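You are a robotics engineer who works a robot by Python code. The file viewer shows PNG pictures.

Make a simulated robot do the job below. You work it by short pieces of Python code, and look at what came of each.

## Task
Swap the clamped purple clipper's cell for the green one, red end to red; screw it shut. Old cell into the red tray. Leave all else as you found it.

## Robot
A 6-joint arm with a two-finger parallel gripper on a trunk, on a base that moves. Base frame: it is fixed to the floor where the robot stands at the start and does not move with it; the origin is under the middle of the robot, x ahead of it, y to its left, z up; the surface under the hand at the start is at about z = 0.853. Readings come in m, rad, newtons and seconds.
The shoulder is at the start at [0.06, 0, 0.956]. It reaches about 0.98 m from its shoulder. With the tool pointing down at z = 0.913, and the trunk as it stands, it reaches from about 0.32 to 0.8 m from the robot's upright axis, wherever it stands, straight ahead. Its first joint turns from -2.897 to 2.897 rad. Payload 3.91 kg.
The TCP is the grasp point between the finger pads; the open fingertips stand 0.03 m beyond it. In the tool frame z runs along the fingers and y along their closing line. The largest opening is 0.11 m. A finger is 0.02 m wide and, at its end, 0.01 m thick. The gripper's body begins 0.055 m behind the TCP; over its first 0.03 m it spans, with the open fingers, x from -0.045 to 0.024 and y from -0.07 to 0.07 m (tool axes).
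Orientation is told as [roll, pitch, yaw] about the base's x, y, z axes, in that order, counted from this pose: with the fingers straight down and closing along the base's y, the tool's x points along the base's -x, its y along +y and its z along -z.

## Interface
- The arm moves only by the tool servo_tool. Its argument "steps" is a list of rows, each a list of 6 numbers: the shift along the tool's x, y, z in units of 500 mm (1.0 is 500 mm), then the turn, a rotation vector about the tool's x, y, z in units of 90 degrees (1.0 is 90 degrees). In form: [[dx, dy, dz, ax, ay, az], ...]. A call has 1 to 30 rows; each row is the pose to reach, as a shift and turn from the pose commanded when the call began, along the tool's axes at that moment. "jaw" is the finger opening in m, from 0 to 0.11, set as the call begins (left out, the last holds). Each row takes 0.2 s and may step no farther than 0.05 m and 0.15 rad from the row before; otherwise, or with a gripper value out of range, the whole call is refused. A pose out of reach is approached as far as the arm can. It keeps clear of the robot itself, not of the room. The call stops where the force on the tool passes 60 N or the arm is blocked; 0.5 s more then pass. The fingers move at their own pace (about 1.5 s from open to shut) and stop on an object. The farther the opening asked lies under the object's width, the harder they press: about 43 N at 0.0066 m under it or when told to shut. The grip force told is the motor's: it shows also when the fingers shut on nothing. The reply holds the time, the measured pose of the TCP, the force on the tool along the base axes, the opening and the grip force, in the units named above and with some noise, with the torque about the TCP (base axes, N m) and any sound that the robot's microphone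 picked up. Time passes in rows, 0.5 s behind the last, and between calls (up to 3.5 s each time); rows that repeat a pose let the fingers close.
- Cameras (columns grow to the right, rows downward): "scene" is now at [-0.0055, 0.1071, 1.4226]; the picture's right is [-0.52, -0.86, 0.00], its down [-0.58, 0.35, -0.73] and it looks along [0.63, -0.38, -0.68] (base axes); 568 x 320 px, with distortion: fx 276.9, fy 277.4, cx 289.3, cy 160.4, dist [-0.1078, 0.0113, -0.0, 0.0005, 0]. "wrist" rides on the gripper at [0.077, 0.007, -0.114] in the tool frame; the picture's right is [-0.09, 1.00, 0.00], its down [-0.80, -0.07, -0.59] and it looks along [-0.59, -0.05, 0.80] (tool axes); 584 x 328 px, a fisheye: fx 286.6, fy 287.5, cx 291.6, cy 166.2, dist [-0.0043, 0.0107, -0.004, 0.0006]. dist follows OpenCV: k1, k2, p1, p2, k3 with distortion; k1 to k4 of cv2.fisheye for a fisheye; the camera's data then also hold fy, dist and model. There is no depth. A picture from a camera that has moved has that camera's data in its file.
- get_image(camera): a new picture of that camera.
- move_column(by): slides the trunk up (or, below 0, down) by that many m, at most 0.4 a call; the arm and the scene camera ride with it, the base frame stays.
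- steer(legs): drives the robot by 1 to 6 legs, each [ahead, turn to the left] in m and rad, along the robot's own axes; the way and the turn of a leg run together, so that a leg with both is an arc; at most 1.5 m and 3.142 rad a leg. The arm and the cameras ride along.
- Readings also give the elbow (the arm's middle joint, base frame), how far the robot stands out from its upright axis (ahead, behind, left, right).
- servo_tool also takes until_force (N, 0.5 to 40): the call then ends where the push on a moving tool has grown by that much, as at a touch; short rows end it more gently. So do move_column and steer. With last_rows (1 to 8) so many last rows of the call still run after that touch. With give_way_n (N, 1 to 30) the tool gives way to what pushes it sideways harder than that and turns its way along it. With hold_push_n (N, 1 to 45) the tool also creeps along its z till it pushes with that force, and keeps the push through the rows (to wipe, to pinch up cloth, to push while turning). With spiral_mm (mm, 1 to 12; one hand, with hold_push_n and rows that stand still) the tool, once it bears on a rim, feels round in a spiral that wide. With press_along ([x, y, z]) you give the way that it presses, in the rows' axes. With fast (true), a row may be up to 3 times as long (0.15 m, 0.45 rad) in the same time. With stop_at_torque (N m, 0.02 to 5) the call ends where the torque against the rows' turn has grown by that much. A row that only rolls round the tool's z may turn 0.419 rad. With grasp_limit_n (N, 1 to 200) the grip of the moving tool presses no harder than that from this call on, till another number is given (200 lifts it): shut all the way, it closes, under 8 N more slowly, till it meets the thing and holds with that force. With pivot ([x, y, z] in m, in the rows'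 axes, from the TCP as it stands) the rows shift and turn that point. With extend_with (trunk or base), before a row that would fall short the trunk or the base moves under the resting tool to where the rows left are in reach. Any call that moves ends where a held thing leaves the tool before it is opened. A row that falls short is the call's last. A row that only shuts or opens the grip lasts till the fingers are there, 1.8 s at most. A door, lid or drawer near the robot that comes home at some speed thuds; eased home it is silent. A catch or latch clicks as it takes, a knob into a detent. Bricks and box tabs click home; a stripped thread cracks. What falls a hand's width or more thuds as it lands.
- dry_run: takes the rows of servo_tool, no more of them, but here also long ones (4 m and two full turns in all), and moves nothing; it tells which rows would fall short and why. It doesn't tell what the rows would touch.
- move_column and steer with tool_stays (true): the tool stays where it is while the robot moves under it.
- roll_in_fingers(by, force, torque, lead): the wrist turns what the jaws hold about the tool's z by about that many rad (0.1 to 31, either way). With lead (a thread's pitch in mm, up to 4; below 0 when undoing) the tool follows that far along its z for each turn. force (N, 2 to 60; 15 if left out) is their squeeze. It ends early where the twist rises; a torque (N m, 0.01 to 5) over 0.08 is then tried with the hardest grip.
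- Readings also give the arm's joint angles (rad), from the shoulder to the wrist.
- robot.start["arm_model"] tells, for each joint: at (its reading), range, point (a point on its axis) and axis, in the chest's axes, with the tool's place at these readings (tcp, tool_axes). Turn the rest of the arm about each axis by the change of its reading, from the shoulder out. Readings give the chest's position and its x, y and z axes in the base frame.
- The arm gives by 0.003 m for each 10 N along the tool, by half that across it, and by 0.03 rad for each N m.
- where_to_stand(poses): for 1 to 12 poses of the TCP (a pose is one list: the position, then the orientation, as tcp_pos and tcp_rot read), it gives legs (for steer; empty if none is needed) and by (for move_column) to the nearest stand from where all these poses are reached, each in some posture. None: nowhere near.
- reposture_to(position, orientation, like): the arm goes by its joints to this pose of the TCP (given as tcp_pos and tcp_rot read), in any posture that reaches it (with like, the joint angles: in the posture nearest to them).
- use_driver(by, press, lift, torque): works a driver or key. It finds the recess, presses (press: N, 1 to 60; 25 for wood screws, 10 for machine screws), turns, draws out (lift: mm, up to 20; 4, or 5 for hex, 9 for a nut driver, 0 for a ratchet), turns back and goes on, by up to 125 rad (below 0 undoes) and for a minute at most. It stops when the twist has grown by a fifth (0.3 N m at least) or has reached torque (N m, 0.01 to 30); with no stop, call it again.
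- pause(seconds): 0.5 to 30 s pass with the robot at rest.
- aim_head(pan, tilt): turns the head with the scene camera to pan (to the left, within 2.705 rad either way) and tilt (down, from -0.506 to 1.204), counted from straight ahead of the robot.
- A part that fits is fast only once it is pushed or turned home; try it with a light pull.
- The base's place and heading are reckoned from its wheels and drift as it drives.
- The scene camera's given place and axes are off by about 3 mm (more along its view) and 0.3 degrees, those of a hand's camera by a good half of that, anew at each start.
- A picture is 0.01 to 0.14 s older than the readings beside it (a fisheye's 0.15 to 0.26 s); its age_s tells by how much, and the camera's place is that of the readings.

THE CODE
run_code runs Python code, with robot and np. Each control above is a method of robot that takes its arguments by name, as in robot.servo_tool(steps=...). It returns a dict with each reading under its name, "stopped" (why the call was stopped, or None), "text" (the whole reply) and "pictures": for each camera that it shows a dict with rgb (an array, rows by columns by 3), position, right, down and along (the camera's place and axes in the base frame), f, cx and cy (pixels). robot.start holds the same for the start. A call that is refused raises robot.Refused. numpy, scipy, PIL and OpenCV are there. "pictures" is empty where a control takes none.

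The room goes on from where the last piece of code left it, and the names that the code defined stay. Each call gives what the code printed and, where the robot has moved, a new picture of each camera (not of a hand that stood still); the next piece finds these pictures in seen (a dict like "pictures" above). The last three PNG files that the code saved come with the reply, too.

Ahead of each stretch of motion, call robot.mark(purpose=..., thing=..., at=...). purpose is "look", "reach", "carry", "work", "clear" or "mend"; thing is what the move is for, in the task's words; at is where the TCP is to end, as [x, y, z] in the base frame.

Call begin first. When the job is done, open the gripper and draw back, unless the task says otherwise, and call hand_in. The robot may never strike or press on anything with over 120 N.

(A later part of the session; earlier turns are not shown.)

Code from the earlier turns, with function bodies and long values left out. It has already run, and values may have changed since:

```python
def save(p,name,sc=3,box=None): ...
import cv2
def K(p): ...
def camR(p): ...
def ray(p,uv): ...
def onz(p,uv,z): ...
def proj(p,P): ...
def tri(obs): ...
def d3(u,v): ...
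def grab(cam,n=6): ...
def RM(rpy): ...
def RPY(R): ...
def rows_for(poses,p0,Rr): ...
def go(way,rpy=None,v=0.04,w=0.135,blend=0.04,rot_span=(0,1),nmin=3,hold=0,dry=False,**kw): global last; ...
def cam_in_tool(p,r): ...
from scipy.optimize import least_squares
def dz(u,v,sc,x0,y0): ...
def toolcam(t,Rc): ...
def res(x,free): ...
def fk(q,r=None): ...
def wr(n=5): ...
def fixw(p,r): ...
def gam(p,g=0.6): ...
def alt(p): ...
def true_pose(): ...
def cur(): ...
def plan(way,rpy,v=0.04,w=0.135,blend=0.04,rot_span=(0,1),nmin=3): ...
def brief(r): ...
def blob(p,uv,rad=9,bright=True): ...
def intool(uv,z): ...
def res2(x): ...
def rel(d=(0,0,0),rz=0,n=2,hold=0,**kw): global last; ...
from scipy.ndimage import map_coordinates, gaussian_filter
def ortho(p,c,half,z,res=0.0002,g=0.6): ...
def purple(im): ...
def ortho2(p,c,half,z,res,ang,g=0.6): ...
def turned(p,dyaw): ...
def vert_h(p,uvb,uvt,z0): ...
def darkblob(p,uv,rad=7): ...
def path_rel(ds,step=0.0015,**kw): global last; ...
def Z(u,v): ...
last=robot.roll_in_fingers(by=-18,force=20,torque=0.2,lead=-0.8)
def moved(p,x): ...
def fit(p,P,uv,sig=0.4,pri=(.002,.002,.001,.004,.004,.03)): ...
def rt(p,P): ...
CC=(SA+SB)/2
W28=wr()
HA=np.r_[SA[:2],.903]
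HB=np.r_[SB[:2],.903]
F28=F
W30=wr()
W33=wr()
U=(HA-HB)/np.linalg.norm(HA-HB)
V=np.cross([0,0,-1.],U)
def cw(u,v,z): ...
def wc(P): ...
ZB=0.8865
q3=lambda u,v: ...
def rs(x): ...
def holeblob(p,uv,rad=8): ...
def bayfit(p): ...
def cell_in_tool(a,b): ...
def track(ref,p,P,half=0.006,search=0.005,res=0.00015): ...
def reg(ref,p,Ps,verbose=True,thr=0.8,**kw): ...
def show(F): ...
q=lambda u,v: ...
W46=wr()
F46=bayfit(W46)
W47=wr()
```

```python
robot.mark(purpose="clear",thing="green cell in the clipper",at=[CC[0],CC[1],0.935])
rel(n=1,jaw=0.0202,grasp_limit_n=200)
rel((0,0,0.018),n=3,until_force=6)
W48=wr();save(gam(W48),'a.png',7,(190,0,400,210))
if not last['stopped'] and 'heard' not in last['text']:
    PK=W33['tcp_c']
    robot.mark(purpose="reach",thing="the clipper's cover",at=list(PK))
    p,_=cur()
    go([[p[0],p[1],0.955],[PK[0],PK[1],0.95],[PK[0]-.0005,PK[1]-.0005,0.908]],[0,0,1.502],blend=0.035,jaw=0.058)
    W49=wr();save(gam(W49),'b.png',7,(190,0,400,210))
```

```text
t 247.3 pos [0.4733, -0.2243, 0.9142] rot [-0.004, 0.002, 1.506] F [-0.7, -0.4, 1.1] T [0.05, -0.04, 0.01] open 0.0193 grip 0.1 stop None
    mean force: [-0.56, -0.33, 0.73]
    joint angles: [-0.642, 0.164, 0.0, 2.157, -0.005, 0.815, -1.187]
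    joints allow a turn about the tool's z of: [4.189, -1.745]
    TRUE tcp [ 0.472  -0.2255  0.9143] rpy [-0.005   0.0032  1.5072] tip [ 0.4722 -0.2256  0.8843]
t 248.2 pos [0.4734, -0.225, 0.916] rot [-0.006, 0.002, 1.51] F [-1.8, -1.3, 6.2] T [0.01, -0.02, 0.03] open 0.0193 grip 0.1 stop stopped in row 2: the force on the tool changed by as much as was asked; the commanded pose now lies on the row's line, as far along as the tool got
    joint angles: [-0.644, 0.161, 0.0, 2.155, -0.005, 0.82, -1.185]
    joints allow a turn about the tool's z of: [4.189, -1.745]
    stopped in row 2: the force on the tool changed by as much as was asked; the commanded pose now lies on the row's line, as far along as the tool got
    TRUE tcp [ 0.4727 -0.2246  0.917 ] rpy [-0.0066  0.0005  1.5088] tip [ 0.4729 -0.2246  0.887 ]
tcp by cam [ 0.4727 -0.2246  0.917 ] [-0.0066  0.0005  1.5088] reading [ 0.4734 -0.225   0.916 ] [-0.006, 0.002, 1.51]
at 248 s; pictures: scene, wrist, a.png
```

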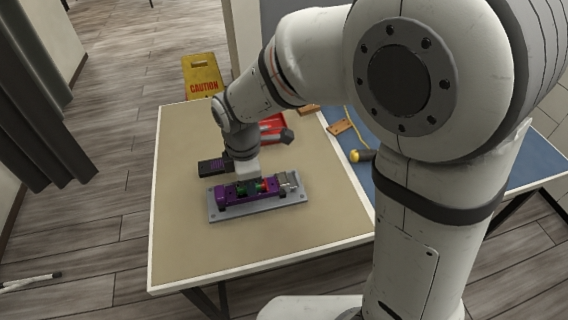

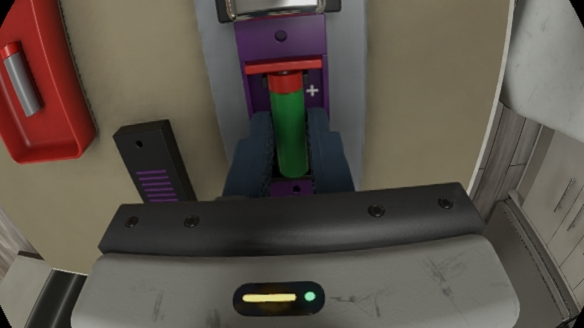

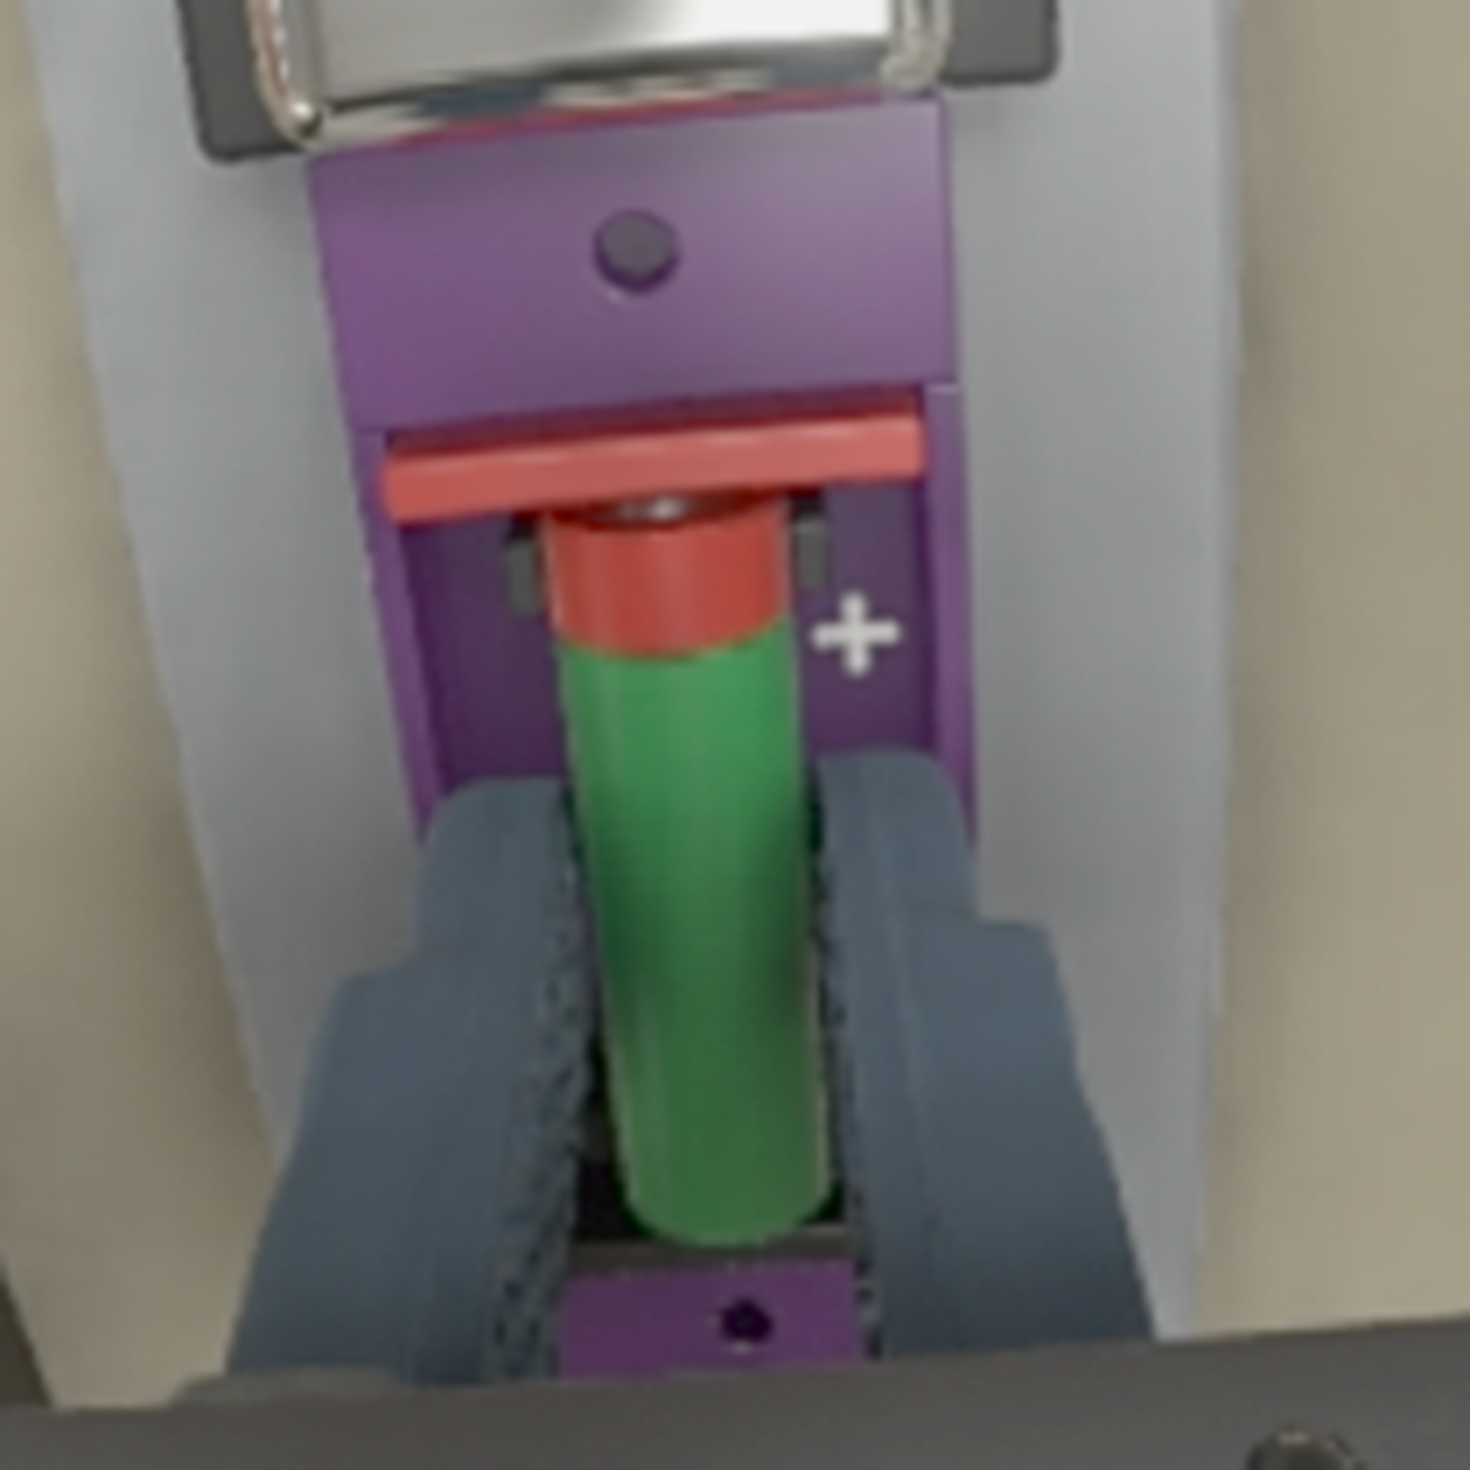

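```python
rel((0,0,0.018),n=3,until_force=25)
W48=wr();save(gam(W48),'a.png',7,(190,0,400,210))
if not last['stopped'] and 'heard' not in last['text']:
    PK=W33['tcp_c']
    robot.mark(purpose="reach",thing="the clipper's cover",at=list(PK))
    p,_=cur()
    go([[p[0],p[1],0.955],[PK[0],PK[1],0.95],[PK[0]-.0005,PK[1]-.0005,0.908]],[0,0,1.502],blend=0.035,jaw=0.058)
    W49=wr();save(gam(W49),'b.png',7,(190,0,400,210))
```

```text
t 249.4 pos [0.4752, -0.2254, 0.9312] rot [-0.004, 0.001, 1.509] F [-0.3, 0.0, -0.1] T [0.02, 0.01, 0.04] open 0.0205 grip 0.1 stop None
    joint angles: [-0.642, 0.136, 0.0, 2.136, -0.005, 0.866, -1.187]
    joints allow a turn about the tool's z of: [4.189, -1.745]
    TRUE tcp [ 0.4734 -0.2261  0.9322] rpy [-0.0059  0.0012  1.507 ] tip [ 0.4735 -0.2261  0.9022]
tcp by cam [ 0.4734 -0.2261  0.9322] [-0.0059  0.0012  1.507 ] reading [ 0.4752 -0.2254  0.9312] [-0.004, 0.001, 1.509]
t 251.5 pos [0.5905, -0.1698, 0.9081] rot [0.006, 0.005, 1.497] F [0.4, 0.2, 0.3] T [-0.02, -0.02, 0.0] open 0.0575 grip 0.0 stop None
    joint angles: [-0.672, 0.447, 0.0, 1.751, 0.0, 0.949, -1.15]
    joints allow a turn about the tool's z of: [4.014, -1.745]
    TRUE tcp [ 0.5882 -0.1691  0.9077] rpy [0.0068 0.0034 1.4981] tip [ 0.588  -0.1692  0.8777]
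tcp by cam [ 0.5882 -0.1691  0.9077] [0.0068 0.0034 1.4981] reading [ 0.5905 -0.1698  0.9081] [0.006, 0.005, 1.497]
at 252 s; pictures: scene, wrist, a.png, b.png
```

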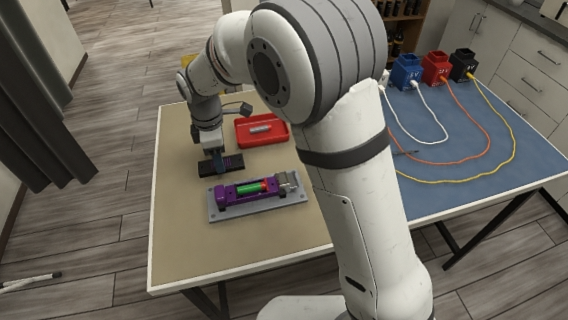

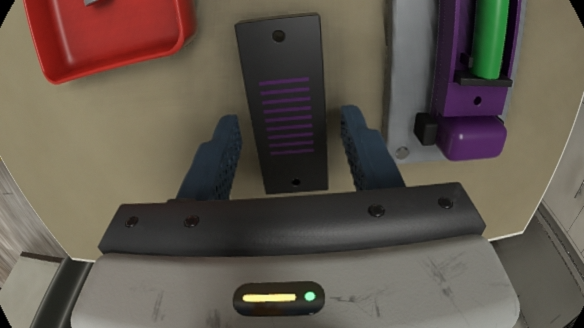

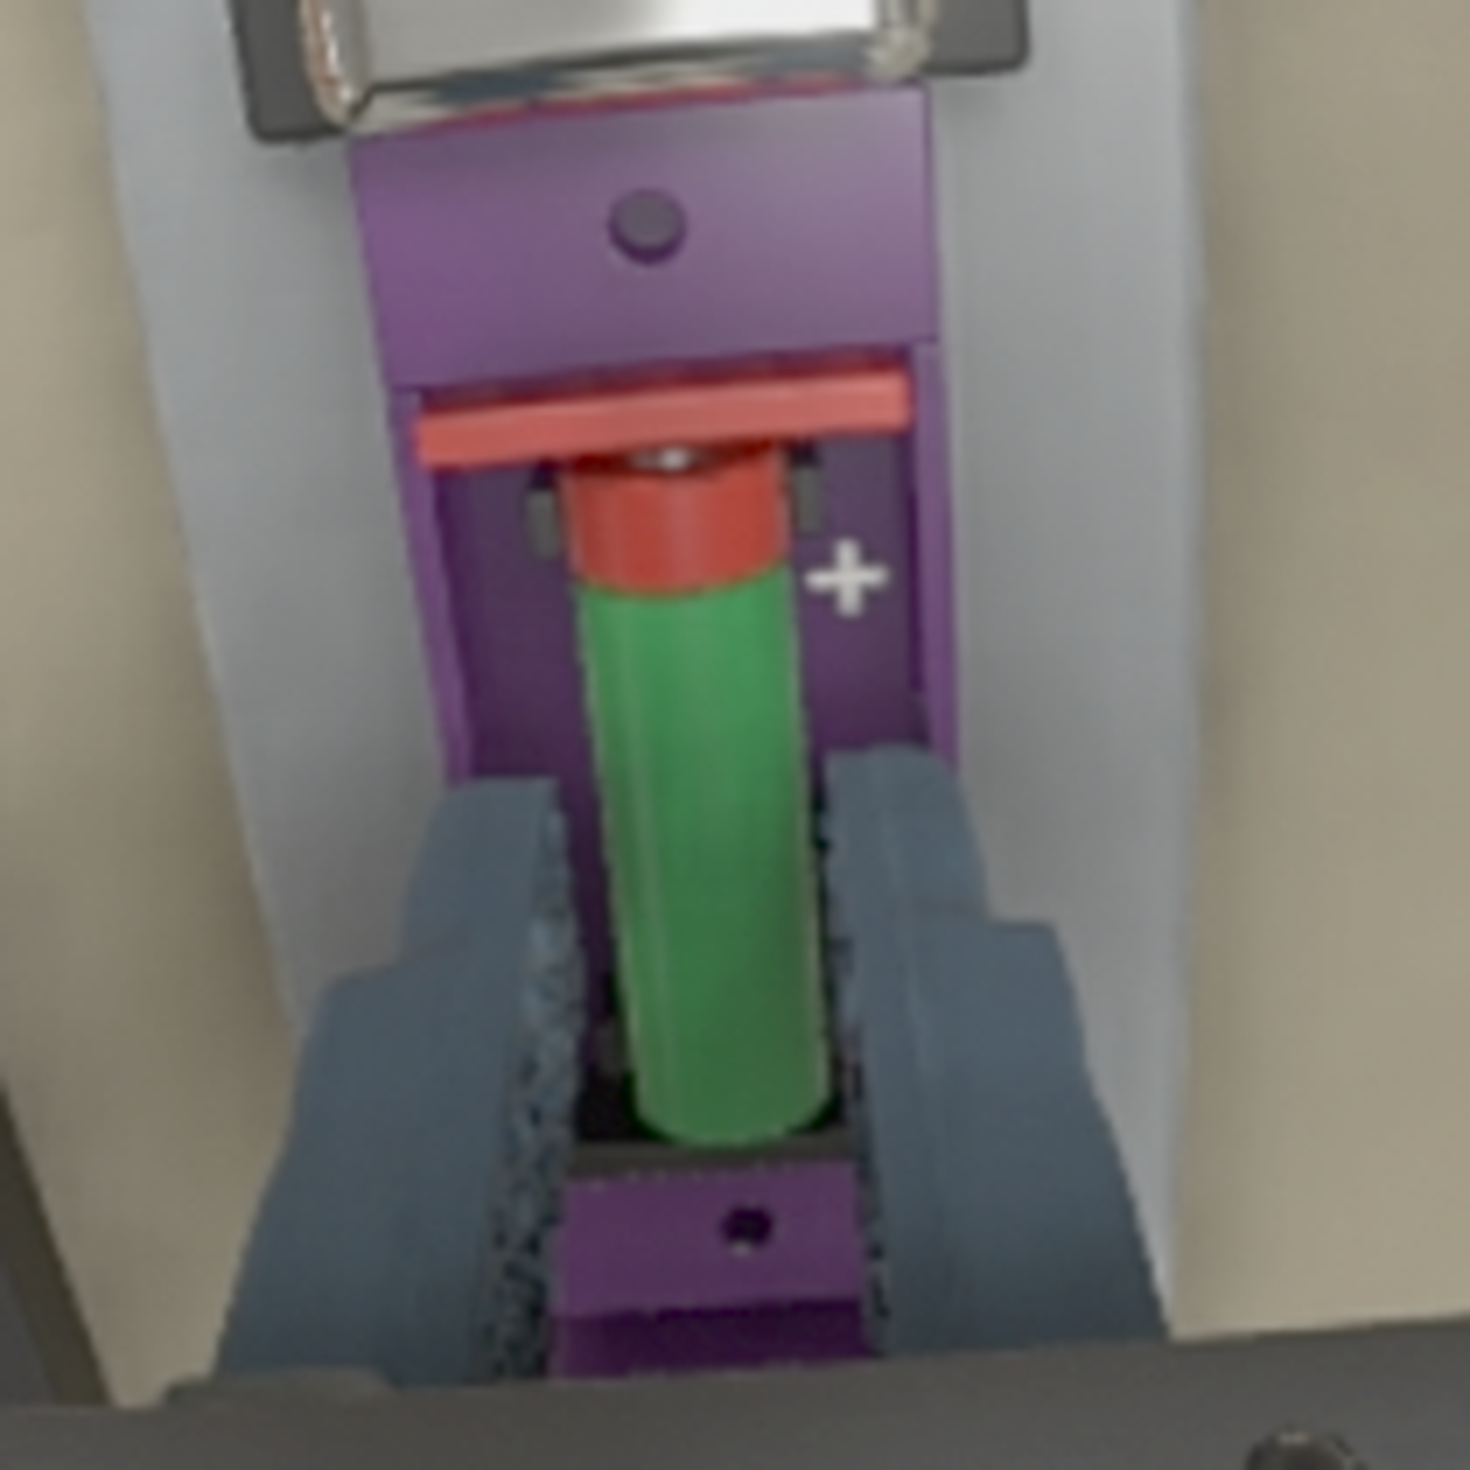

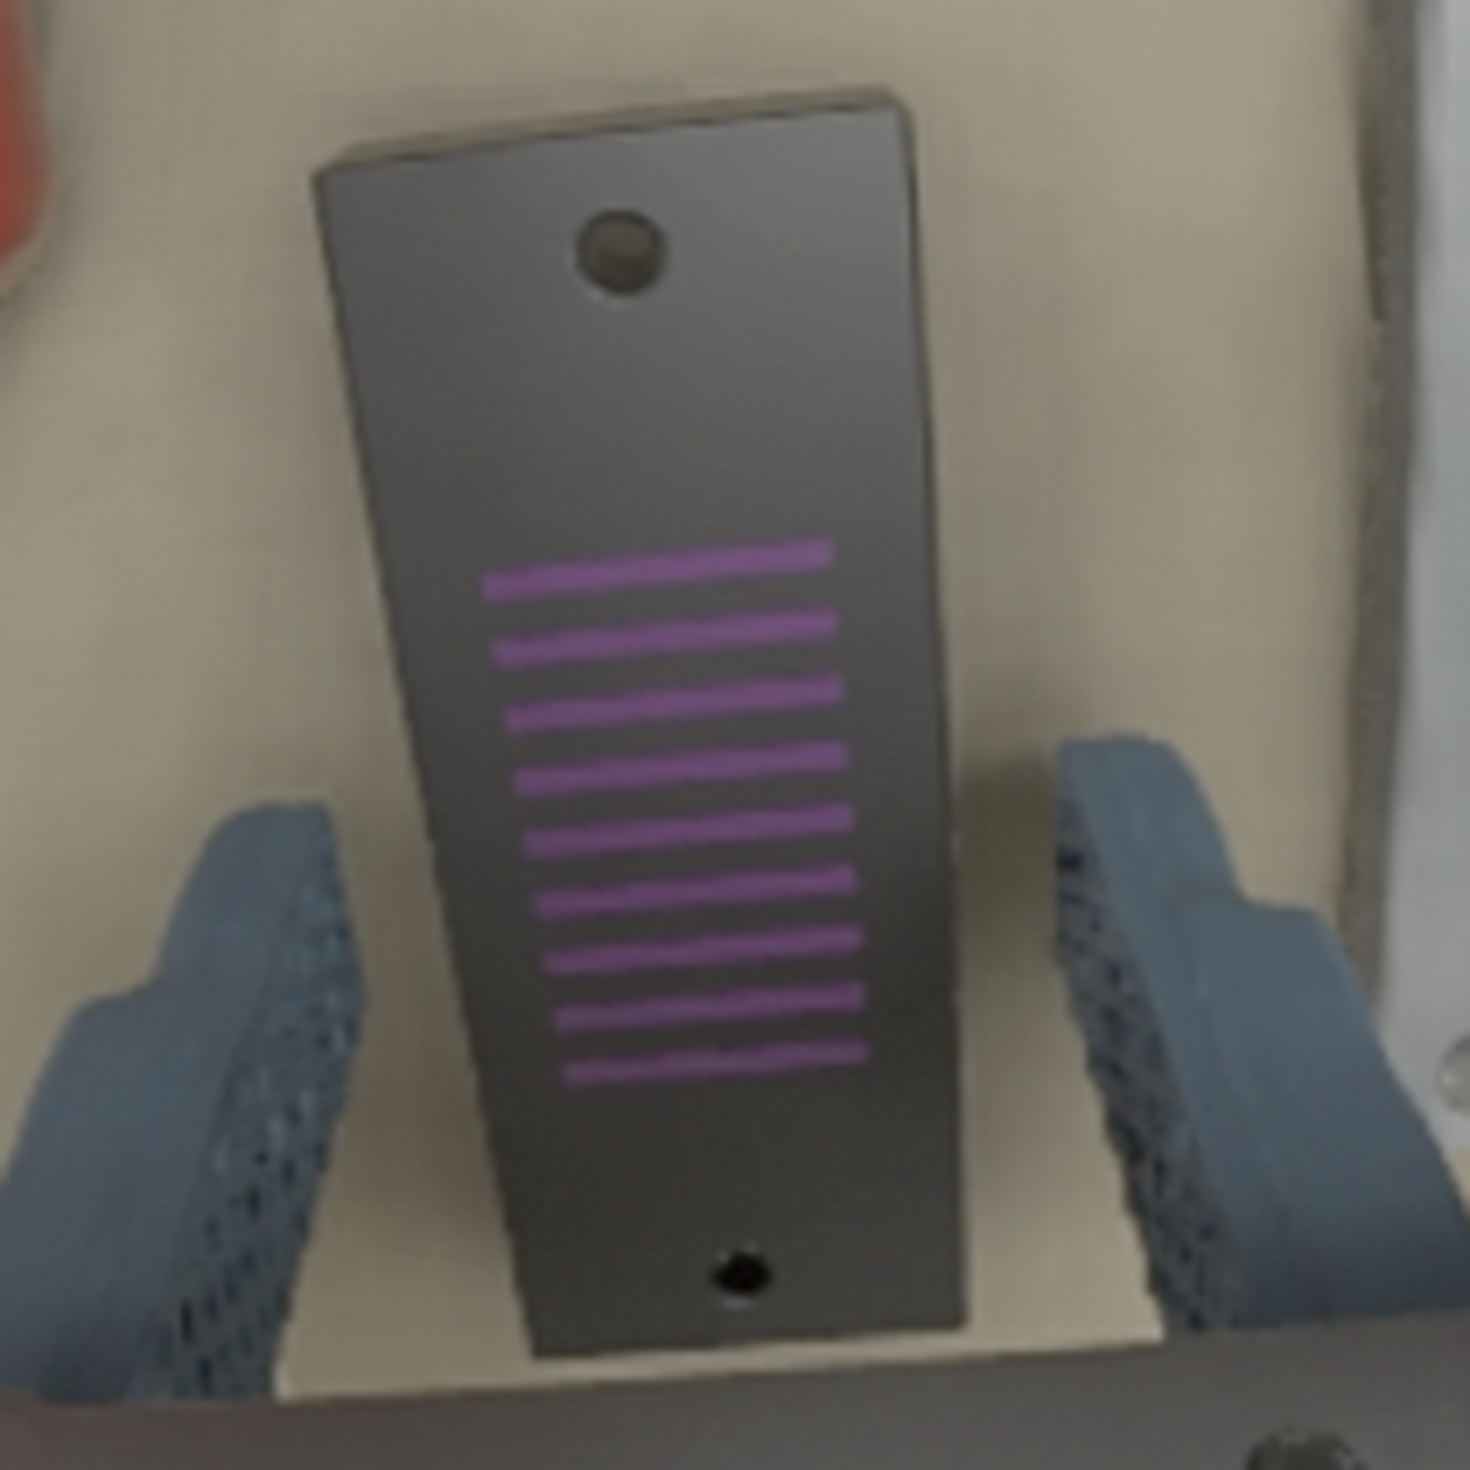

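```python
def pair_in_tool(a,b,L,z0=.04):
    z=least_squares(lambda z:(np.linalg.norm(intool(a,z[0])-intool(b,z[0]))-L)*1e3,[z0]).x[0]
    A,B=intool(a,z),intool(b,z);return (A+B)/2,np.arctan2((A-B)[1],(A-B)[0])
m,ang=pair_in_tool(q(621,252),q(742,1273),np.linalg.norm(HA-HB));print(m,ang)
d=W49['Rt_c']@(m*[0.7,0,0])
rel((d[0],d[1],-(m[2]-0.0178)),rz=ang*.7,n=4,until_force=5)
rel(n=1,hold=2,jaw=0.0,grasp_limit_n=20)
W50=wr();save(gam(W50),'a.png',7,(190,0,400,210))
```

```text
[-0.001  -0.001   0.0406] -0.010760590432991445
t 253.0 pos [0.5906, -0.1701, 0.8857] rot [0.007, 0.002, 1.506] F [-0.3, -0.1, -0.5] T [-0.01, -0.01, 0.0] open 0.0575 grip 0.1 stop None
    joint angles: [-0.674, 0.478, 0.0, 1.772, 0.0, 0.897, -1.159]
    joints allow a turn about the tool's z of: [4.014, -1.745]
    TRUE tcp [ 0.59   -0.1686  0.8849] rpy [0.0069 0.0018 1.5072] tip [ 0.5898 -0.1686  0.8549]
t 254.3 pos [0.5904, -0.1697, 0.8853] rot [0.007, 0.002, 1.506] F [0.5, -1.0, 0.5] T [0.04, 0.0, 0.02] open 0.0452 grip 21.3 stop None
    mean force: [0.14, -0.08, 0.12]
    joint angles: [-0.674, 0.48, 0.0, 1.772, 0.0, 0.897, -1.159]
    joints allow a turn about the tool's z of: [4.014, -1.745]
    TRUE tcp [ 0.5898 -0.1682  0.8845] rpy [0.0072 0.002  1.5072] tip [ 0.5896 -0.1682  0.8545]
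tcp by cam [ 0.5898 -0.1682  0.8845] [0.0072 0.002  1.5072] reading [ 0.5904 -0.1697  0.8853] [0.007, 0.002, 1.506]
at 254 s; pictures: scene, wrist, a.png
```

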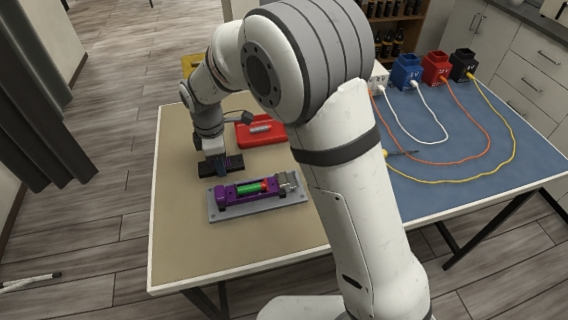

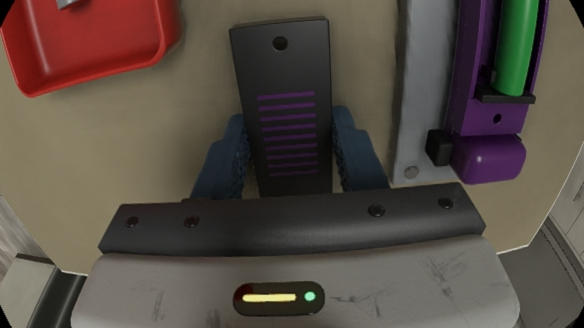

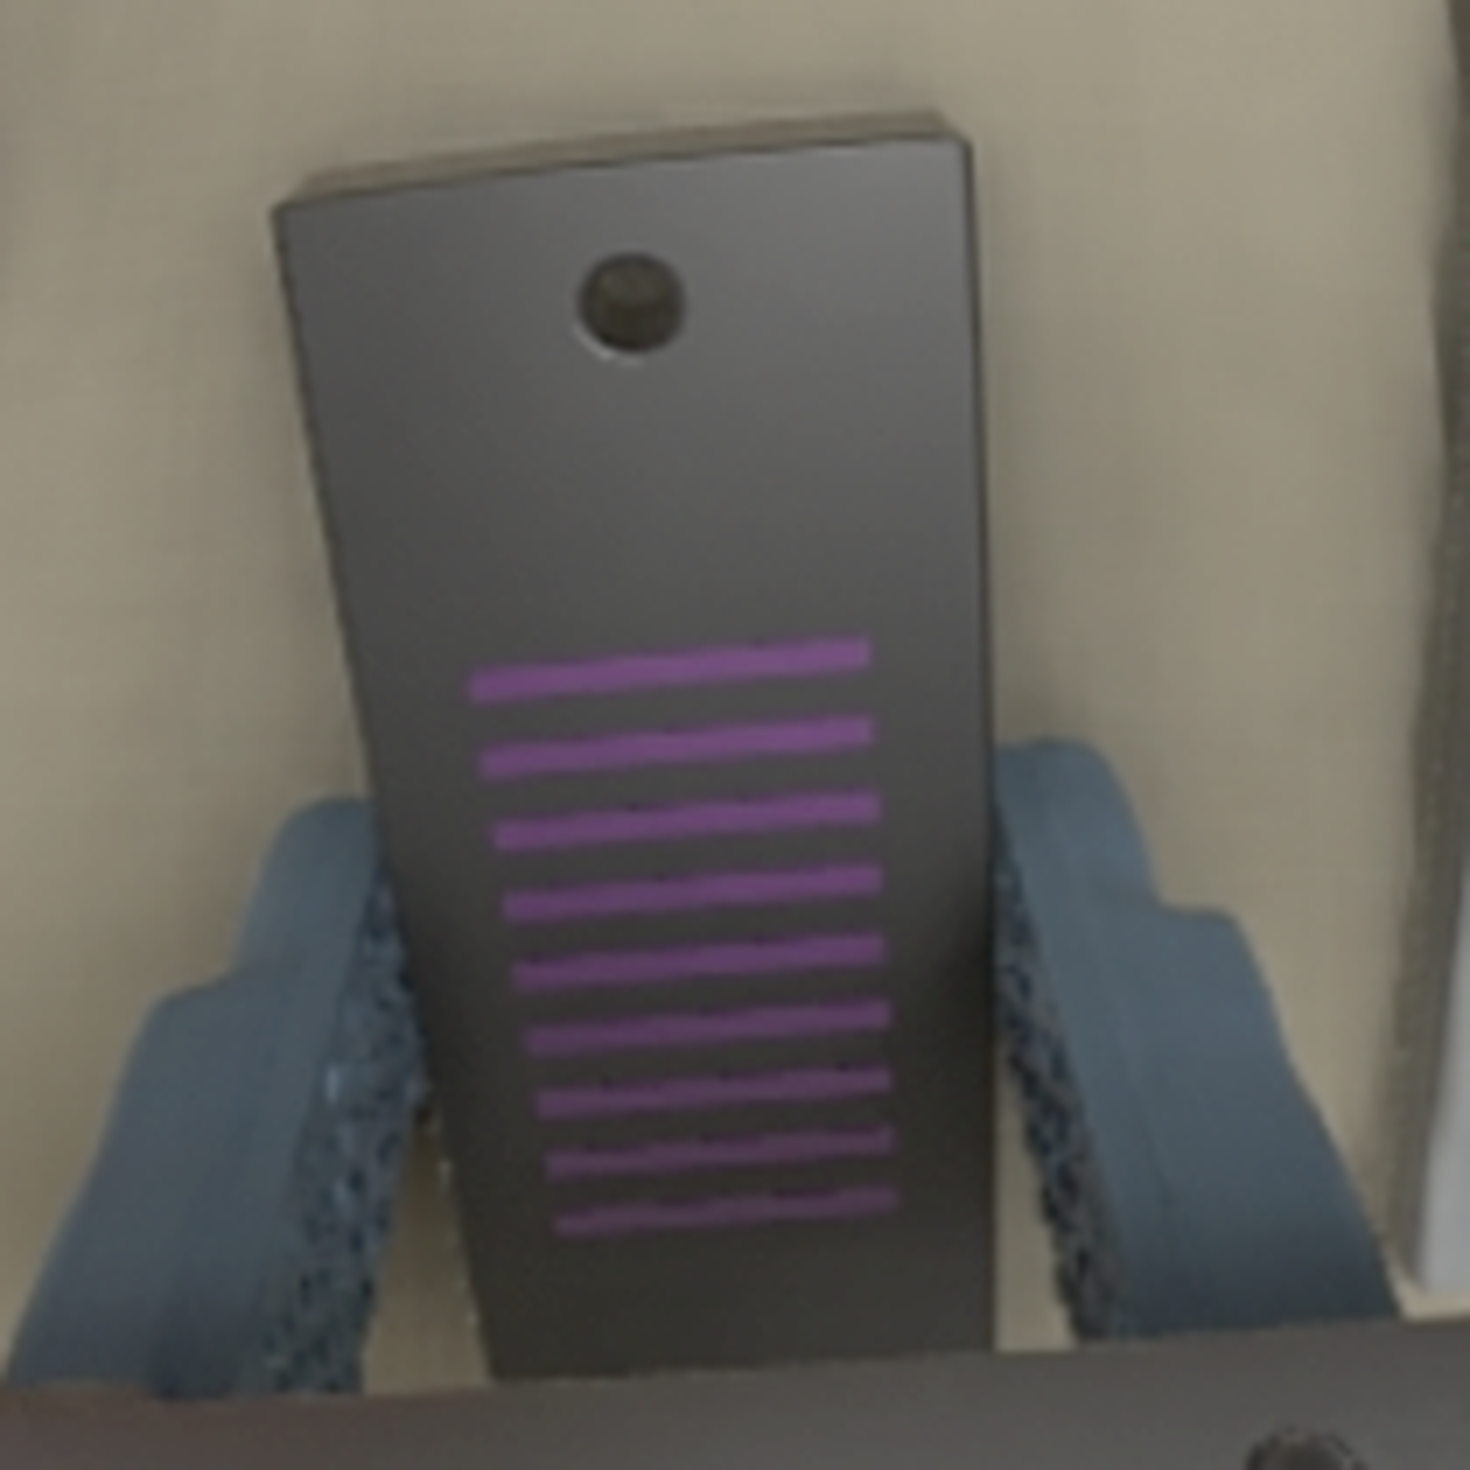

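```python
robot.mark(purpose="carry",thing="the cover back onto the clipper",at=[CC[0],CC[1],0.92])
p,_=cur();T=cw(0.0005,0.0005,0.939)
go([[p[0],p[1],0.96],[T[0],T[1],0.962],T],[0.004,0,1.504],blend=0.03,v=0.03)
W51=wr();save(gam(W51),'a.png',7,(190,0,400,210))
def dense(ref,p,Ps,half=0.005,n=21,pri=(.002,.002,.002,.004,.004,.03),x0=None):
    g=np.linspace(-half,half,n);A,B=np.meshgrid(g,g);off=np.c_[A.ravel(),B.ravel(),0*A.ravel()]
    X=np.vstack([P+off for P in Ps]);x=np.zeros(6) if x0 is None else x0
    def samp(im,c):
        uv=proj(c,X);v=np.stack([map_coordinates(im[...,k],[uv[:,1],uv[:,0]],order=1,mode='nearest') for k in range(3)],1).reshape(len(Ps),-1,3)
        v=v-v.mean(1,keepdims=True);v=v.reshape(len(Ps),-1);return v/np.sqrt((v**2).sum(1,keepdims=True)+1e-6)
    for sg in (3,1.5,0.8):
        a=gaussian_filter(gam(ref).astype(float),(sg,sg,0));b=gaussian_filter(gam(p).astype(float),(sg,sg,0));va=samp(a,ref)
        o=least_squares(lambda x:np.r_[(samp(b,moved(p,x))-va).ravel()*30,x/np.array(pri)],x,x_scale=pri,diff_step=None,jac=lambda x:np.stack([(np.r_[(samp(b,moved(p,x+e))-samp(b,moved(p,x-e))).ravel()*30,2*e/np.array(pri)])/(2*e.sum()) for e in np.diag([1e-4]*3+[5e-4]*3)],1));x=o.x
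    print('dense',x,'ncc',np.round((samp(b,moved(p,x))*va).sum(1),3));return moved(p,x)
F48=bayfit(W48)
LD=[cw(.0665,-.031,.882),cw(.0665,.031,.882)]+[cw(u,v,.860) for u in (.06,.04,.02) for v in (-.048,.048)]+[onz(F48,(100,143),.87),onz(F48,(24,156),.878),onz(F48,(497,20),.853),onz(F48,(472,150),.853)]
im=gam(F48).copy();im2=gam(W51).copy()
for P in LD:
    cv2.circle(im,tuple(int(x) for x in proj(F48,P)),7,(255,255,0));cv2.circle(im2,tuple(int(x) for x in proj(W51,P)),7,(255,255,0))
save(np.vstack([im,im2]),'b.png',2)
show(dense(F48,W46,LD));show(F46)
F30=dense(F48,W30,LD);show(F30)
F51=dense(F48,W51,LD);show(F51)
```

```text
t 257.0 pos [0.473, -0.2255, 0.9392] rot [0.001, 0.0, 1.508] F [-1.1, 0.0, -0.3] T [-0.01, -0.01, 0.0] open 0.0454 grip 20.7 stop None
    joint angles: [-0.641, 0.126, 0.0, 2.128, 0.002, 0.888, -1.192]
    joints allow a turn about the tool's z of: [4.189, -1.745]
    TRUE tcp [ 0.4723 -0.2258  0.9384] rpy [ 0.     -0.0004  1.5046] tip [ 0.4723 -0.2258  0.9084]
tcp by cam [ 0.4723 -0.2258  0.9384] [ 0.     -0.0004  1.5046] reading [ 0.473  -0.2255  0.9392] [0.001, 0.0, 1.508]
[array([281.9031,  32.4006]), array([296.3724, 174.6255])]
fit [-0.0006 -0.0005  0.0016  0.0011  0.     -0.0055] res px [-0.   -0.16  0.01  0.24]
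tcp in clipper [ 0.0004 -0.      0.9338] tip [ 0.0004 -0.0002  0.9038] yaw err 1.1950133375751725e-05
dense [ 0.0004 -0.0002  0.0008  0.0024  0.0021 -0.0035] ncc [0.991 0.997 0.972 0.989 0.965 0.993 0.892 0.993 0.987 0.994 0.99  0.996]
tcp in clipper [-0.0005  0.0003  0.9152] tip [-0.0004  0.0002  0.8852] yaw err -0.0017389617712538624 rpy [-0.003   0.0012  1.5032]
tcp in clipper [-0.0004  0.0001  0.9155] tip [-0.0004 -0.      0.8855] yaw err -0.0005601787205652878 rpy [-0.0052  0.0025  1.502 ]
dense [ 0.0008 -0.0009  0.0013  0.001   0.001  -0.0043] ncc [0.994 0.998 0.967 0.98  0.948 0.968 0.912 0.974 0.989 0.994 0.992 0.995]
tcp in clipper [0.0003 0.0006 0.9205] tip [0.0004 0.0007 0.8905] yaw err 0.003033343378809099 rpy [0.0047 0.0028 1.4984]
dense [-0.0014 -0.0007  0.0017  0.001   0.0021 -0.0017] ncc [0.998 0.998 0.988 0.992 0.974 0.976 0.957 0.989 0.991 0.995 0.987 0.996]
tcp in clipper [0.0004 0.0019 0.9401] tip [0.0004 0.002  0.9101] yaw err -0.0014873413479205625 rpy [ 0.0021 -0.0012  1.503 ]
at 257 s; pictures: scene, wrist, a.png, b.png
```

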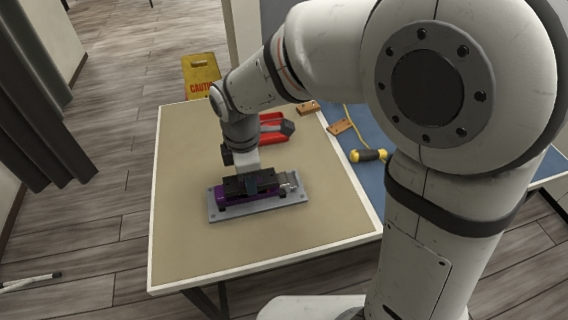

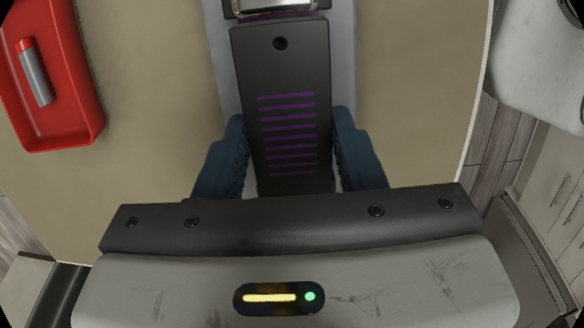

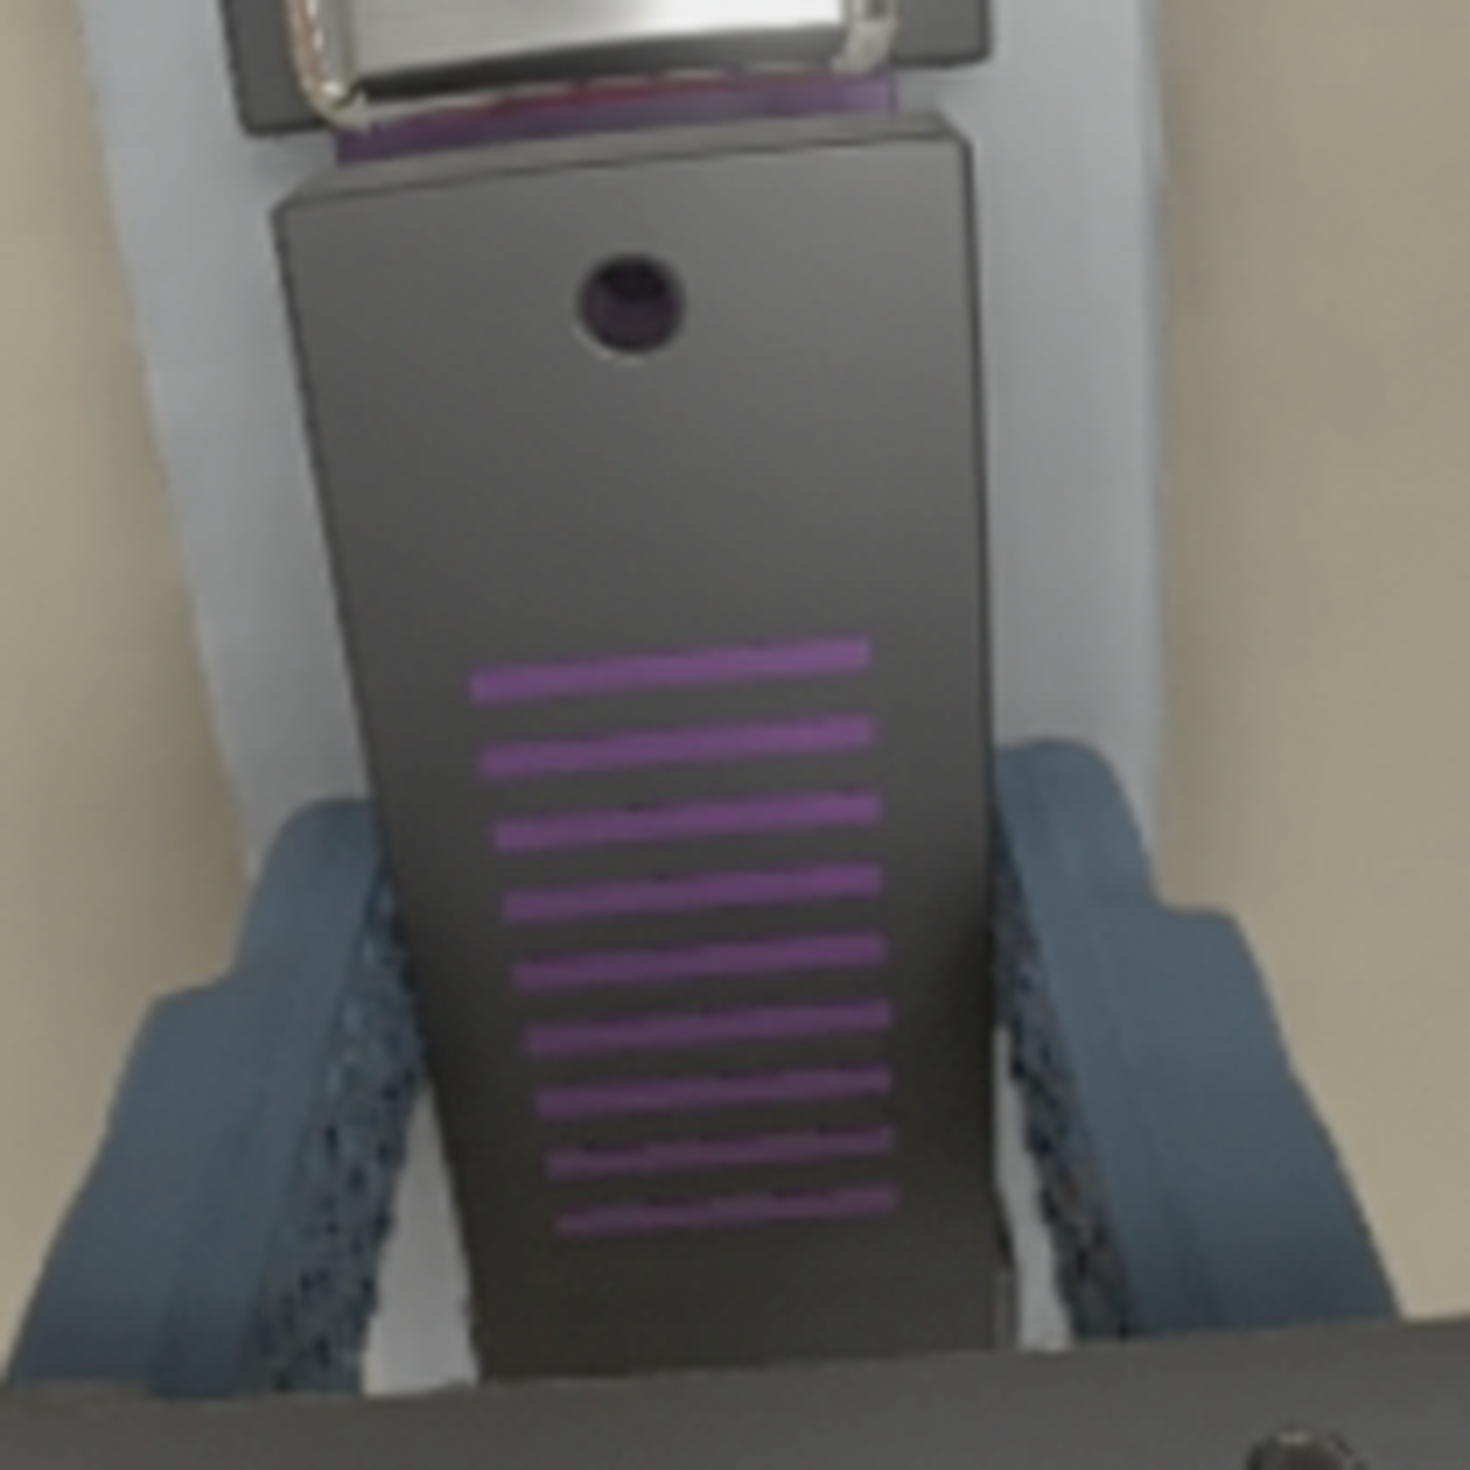

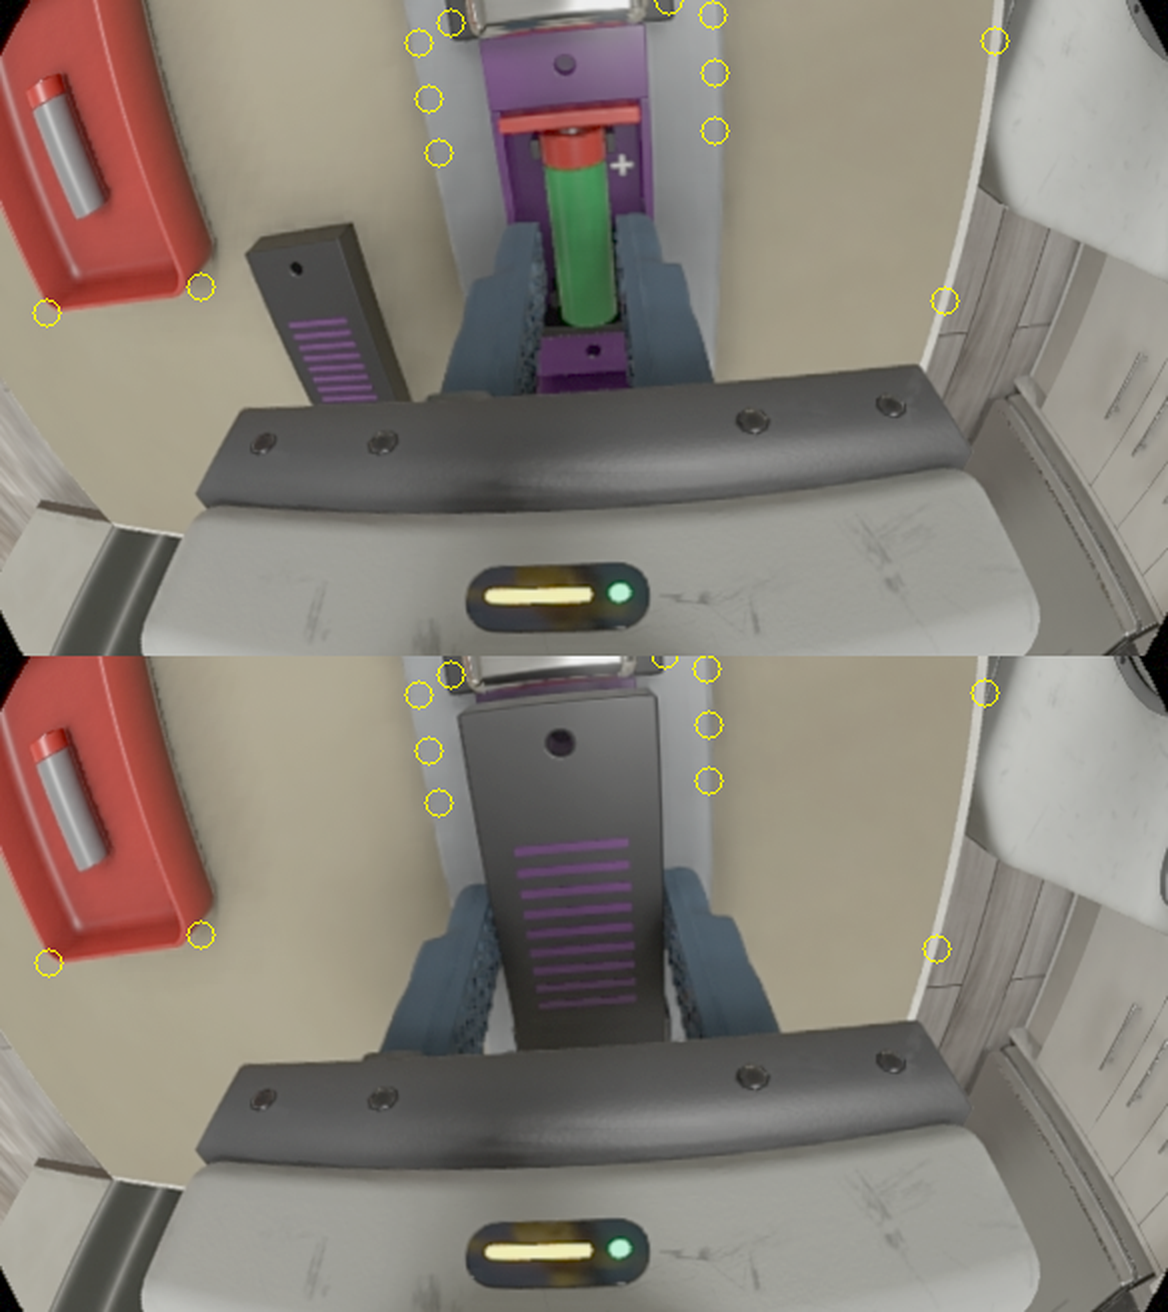

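```python
LC=[cw(.0505,0,.903)]+[cw(u,v,.903) for u in (.023,0,-.022) for v in (-.013,.013)]
def cover_in_hand(p):
    g=dict(F30);g['rgb']=p['rgb'];return dense(F28,g,LC,half=.0045)
def holes(Fc,Fh):
    o=[wc(Fh['tcp_c']+Fh['Rt_c']@rt(Fc,cw(u,0,ZB))) for u in (.0505,-.0505)]
    a=np.arctan2(o[0][1]-o[1][1],o[0][0]-o[1][0]);m=(o[0]+o[1])/2-[0,0,ZB];print('cover offset',m,'angle',a);return m,a
holes(cover_in_hand(W30),F30)
holes(F28,dense(F48,W28,LD))
C51=cover_in_hand(W51);m,a=holes(C51,F51)
d=-m[0]*U-(m[1]-0.001)*V
rel((d[0],d[1],-0.010),rz=-a,n=4,until_force=3)
W52=wr();F52=dense(F48,W52,LD);m,a=holes(C51,F52);save(gam(W52),'a.png',7,(190,0,400,210))
```

```text
dense [ 0.0009  0.0006 -0.     -0.0005  0.0006 -0.0006] ncc [0.986 0.994 0.993 0.988 0.985 0.989 0.976]
cover offset [0.0006 0.0009 0.    ] angle -0.0006113081482962715
dense [ 0.0002 -0.0001  0.0031  0.0021 -0.0013 -0.0039] ncc [0.997 0.993 0.977 0.995 0.978 0.981 0.965 0.98  0.985 0.996 0.989 0.995]
cover offset [0.0006 0.0002 0.0003] angle 0.004471973159447971
dense [ 0.0011  0.0001 -0.0011  0.0013  0.0054  0.0053] ncc [0.972 0.994 0.992 0.99  0.977 0.985 0.955]
cover offset [0.0002 0.0022 0.0207] angle 0.0007683647738698916
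t 258.3 pos [0.4738, -0.2266, 0.9279] rot [-0.001, -0.002, 1.508] F [1.3, -0.3, -0.7] T [0.02, 0.0, -0.01] open 0.0454 grip 21.3 stop None
    joint angles: [-0.639, 0.141, 0.0, 2.142, 0.002, 0.859, -1.194]
    joints allow a turn about the tool's z of: [4.189, -1.745]
    TRUE tcp [ 0.4712 -0.2275  0.9281] rpy [ 0.0005 -0.0008  1.5073] tip [ 0.4712 -0.2275  0.8981]
tcp by cam [ 0.4712 -0.2275  0.9281] [ 0.0005 -0.0008  1.5073] reading [ 0.4738 -0.2266  0.9279] [-0.001, -0.002, 1.508]
dense [ 0.0002  0.001   0.0013 -0.0032  0.002  -0.0024] ncc [0.997 0.993 0.943 0.996 0.943 0.988 0.863 0.99  0.991 0.994 0.993 0.997]
cover offset [0.0003 0.0015 0.01  ] angle -0.0012160897410414028
at 258 s; pictures: scene, wrist, a.png
```

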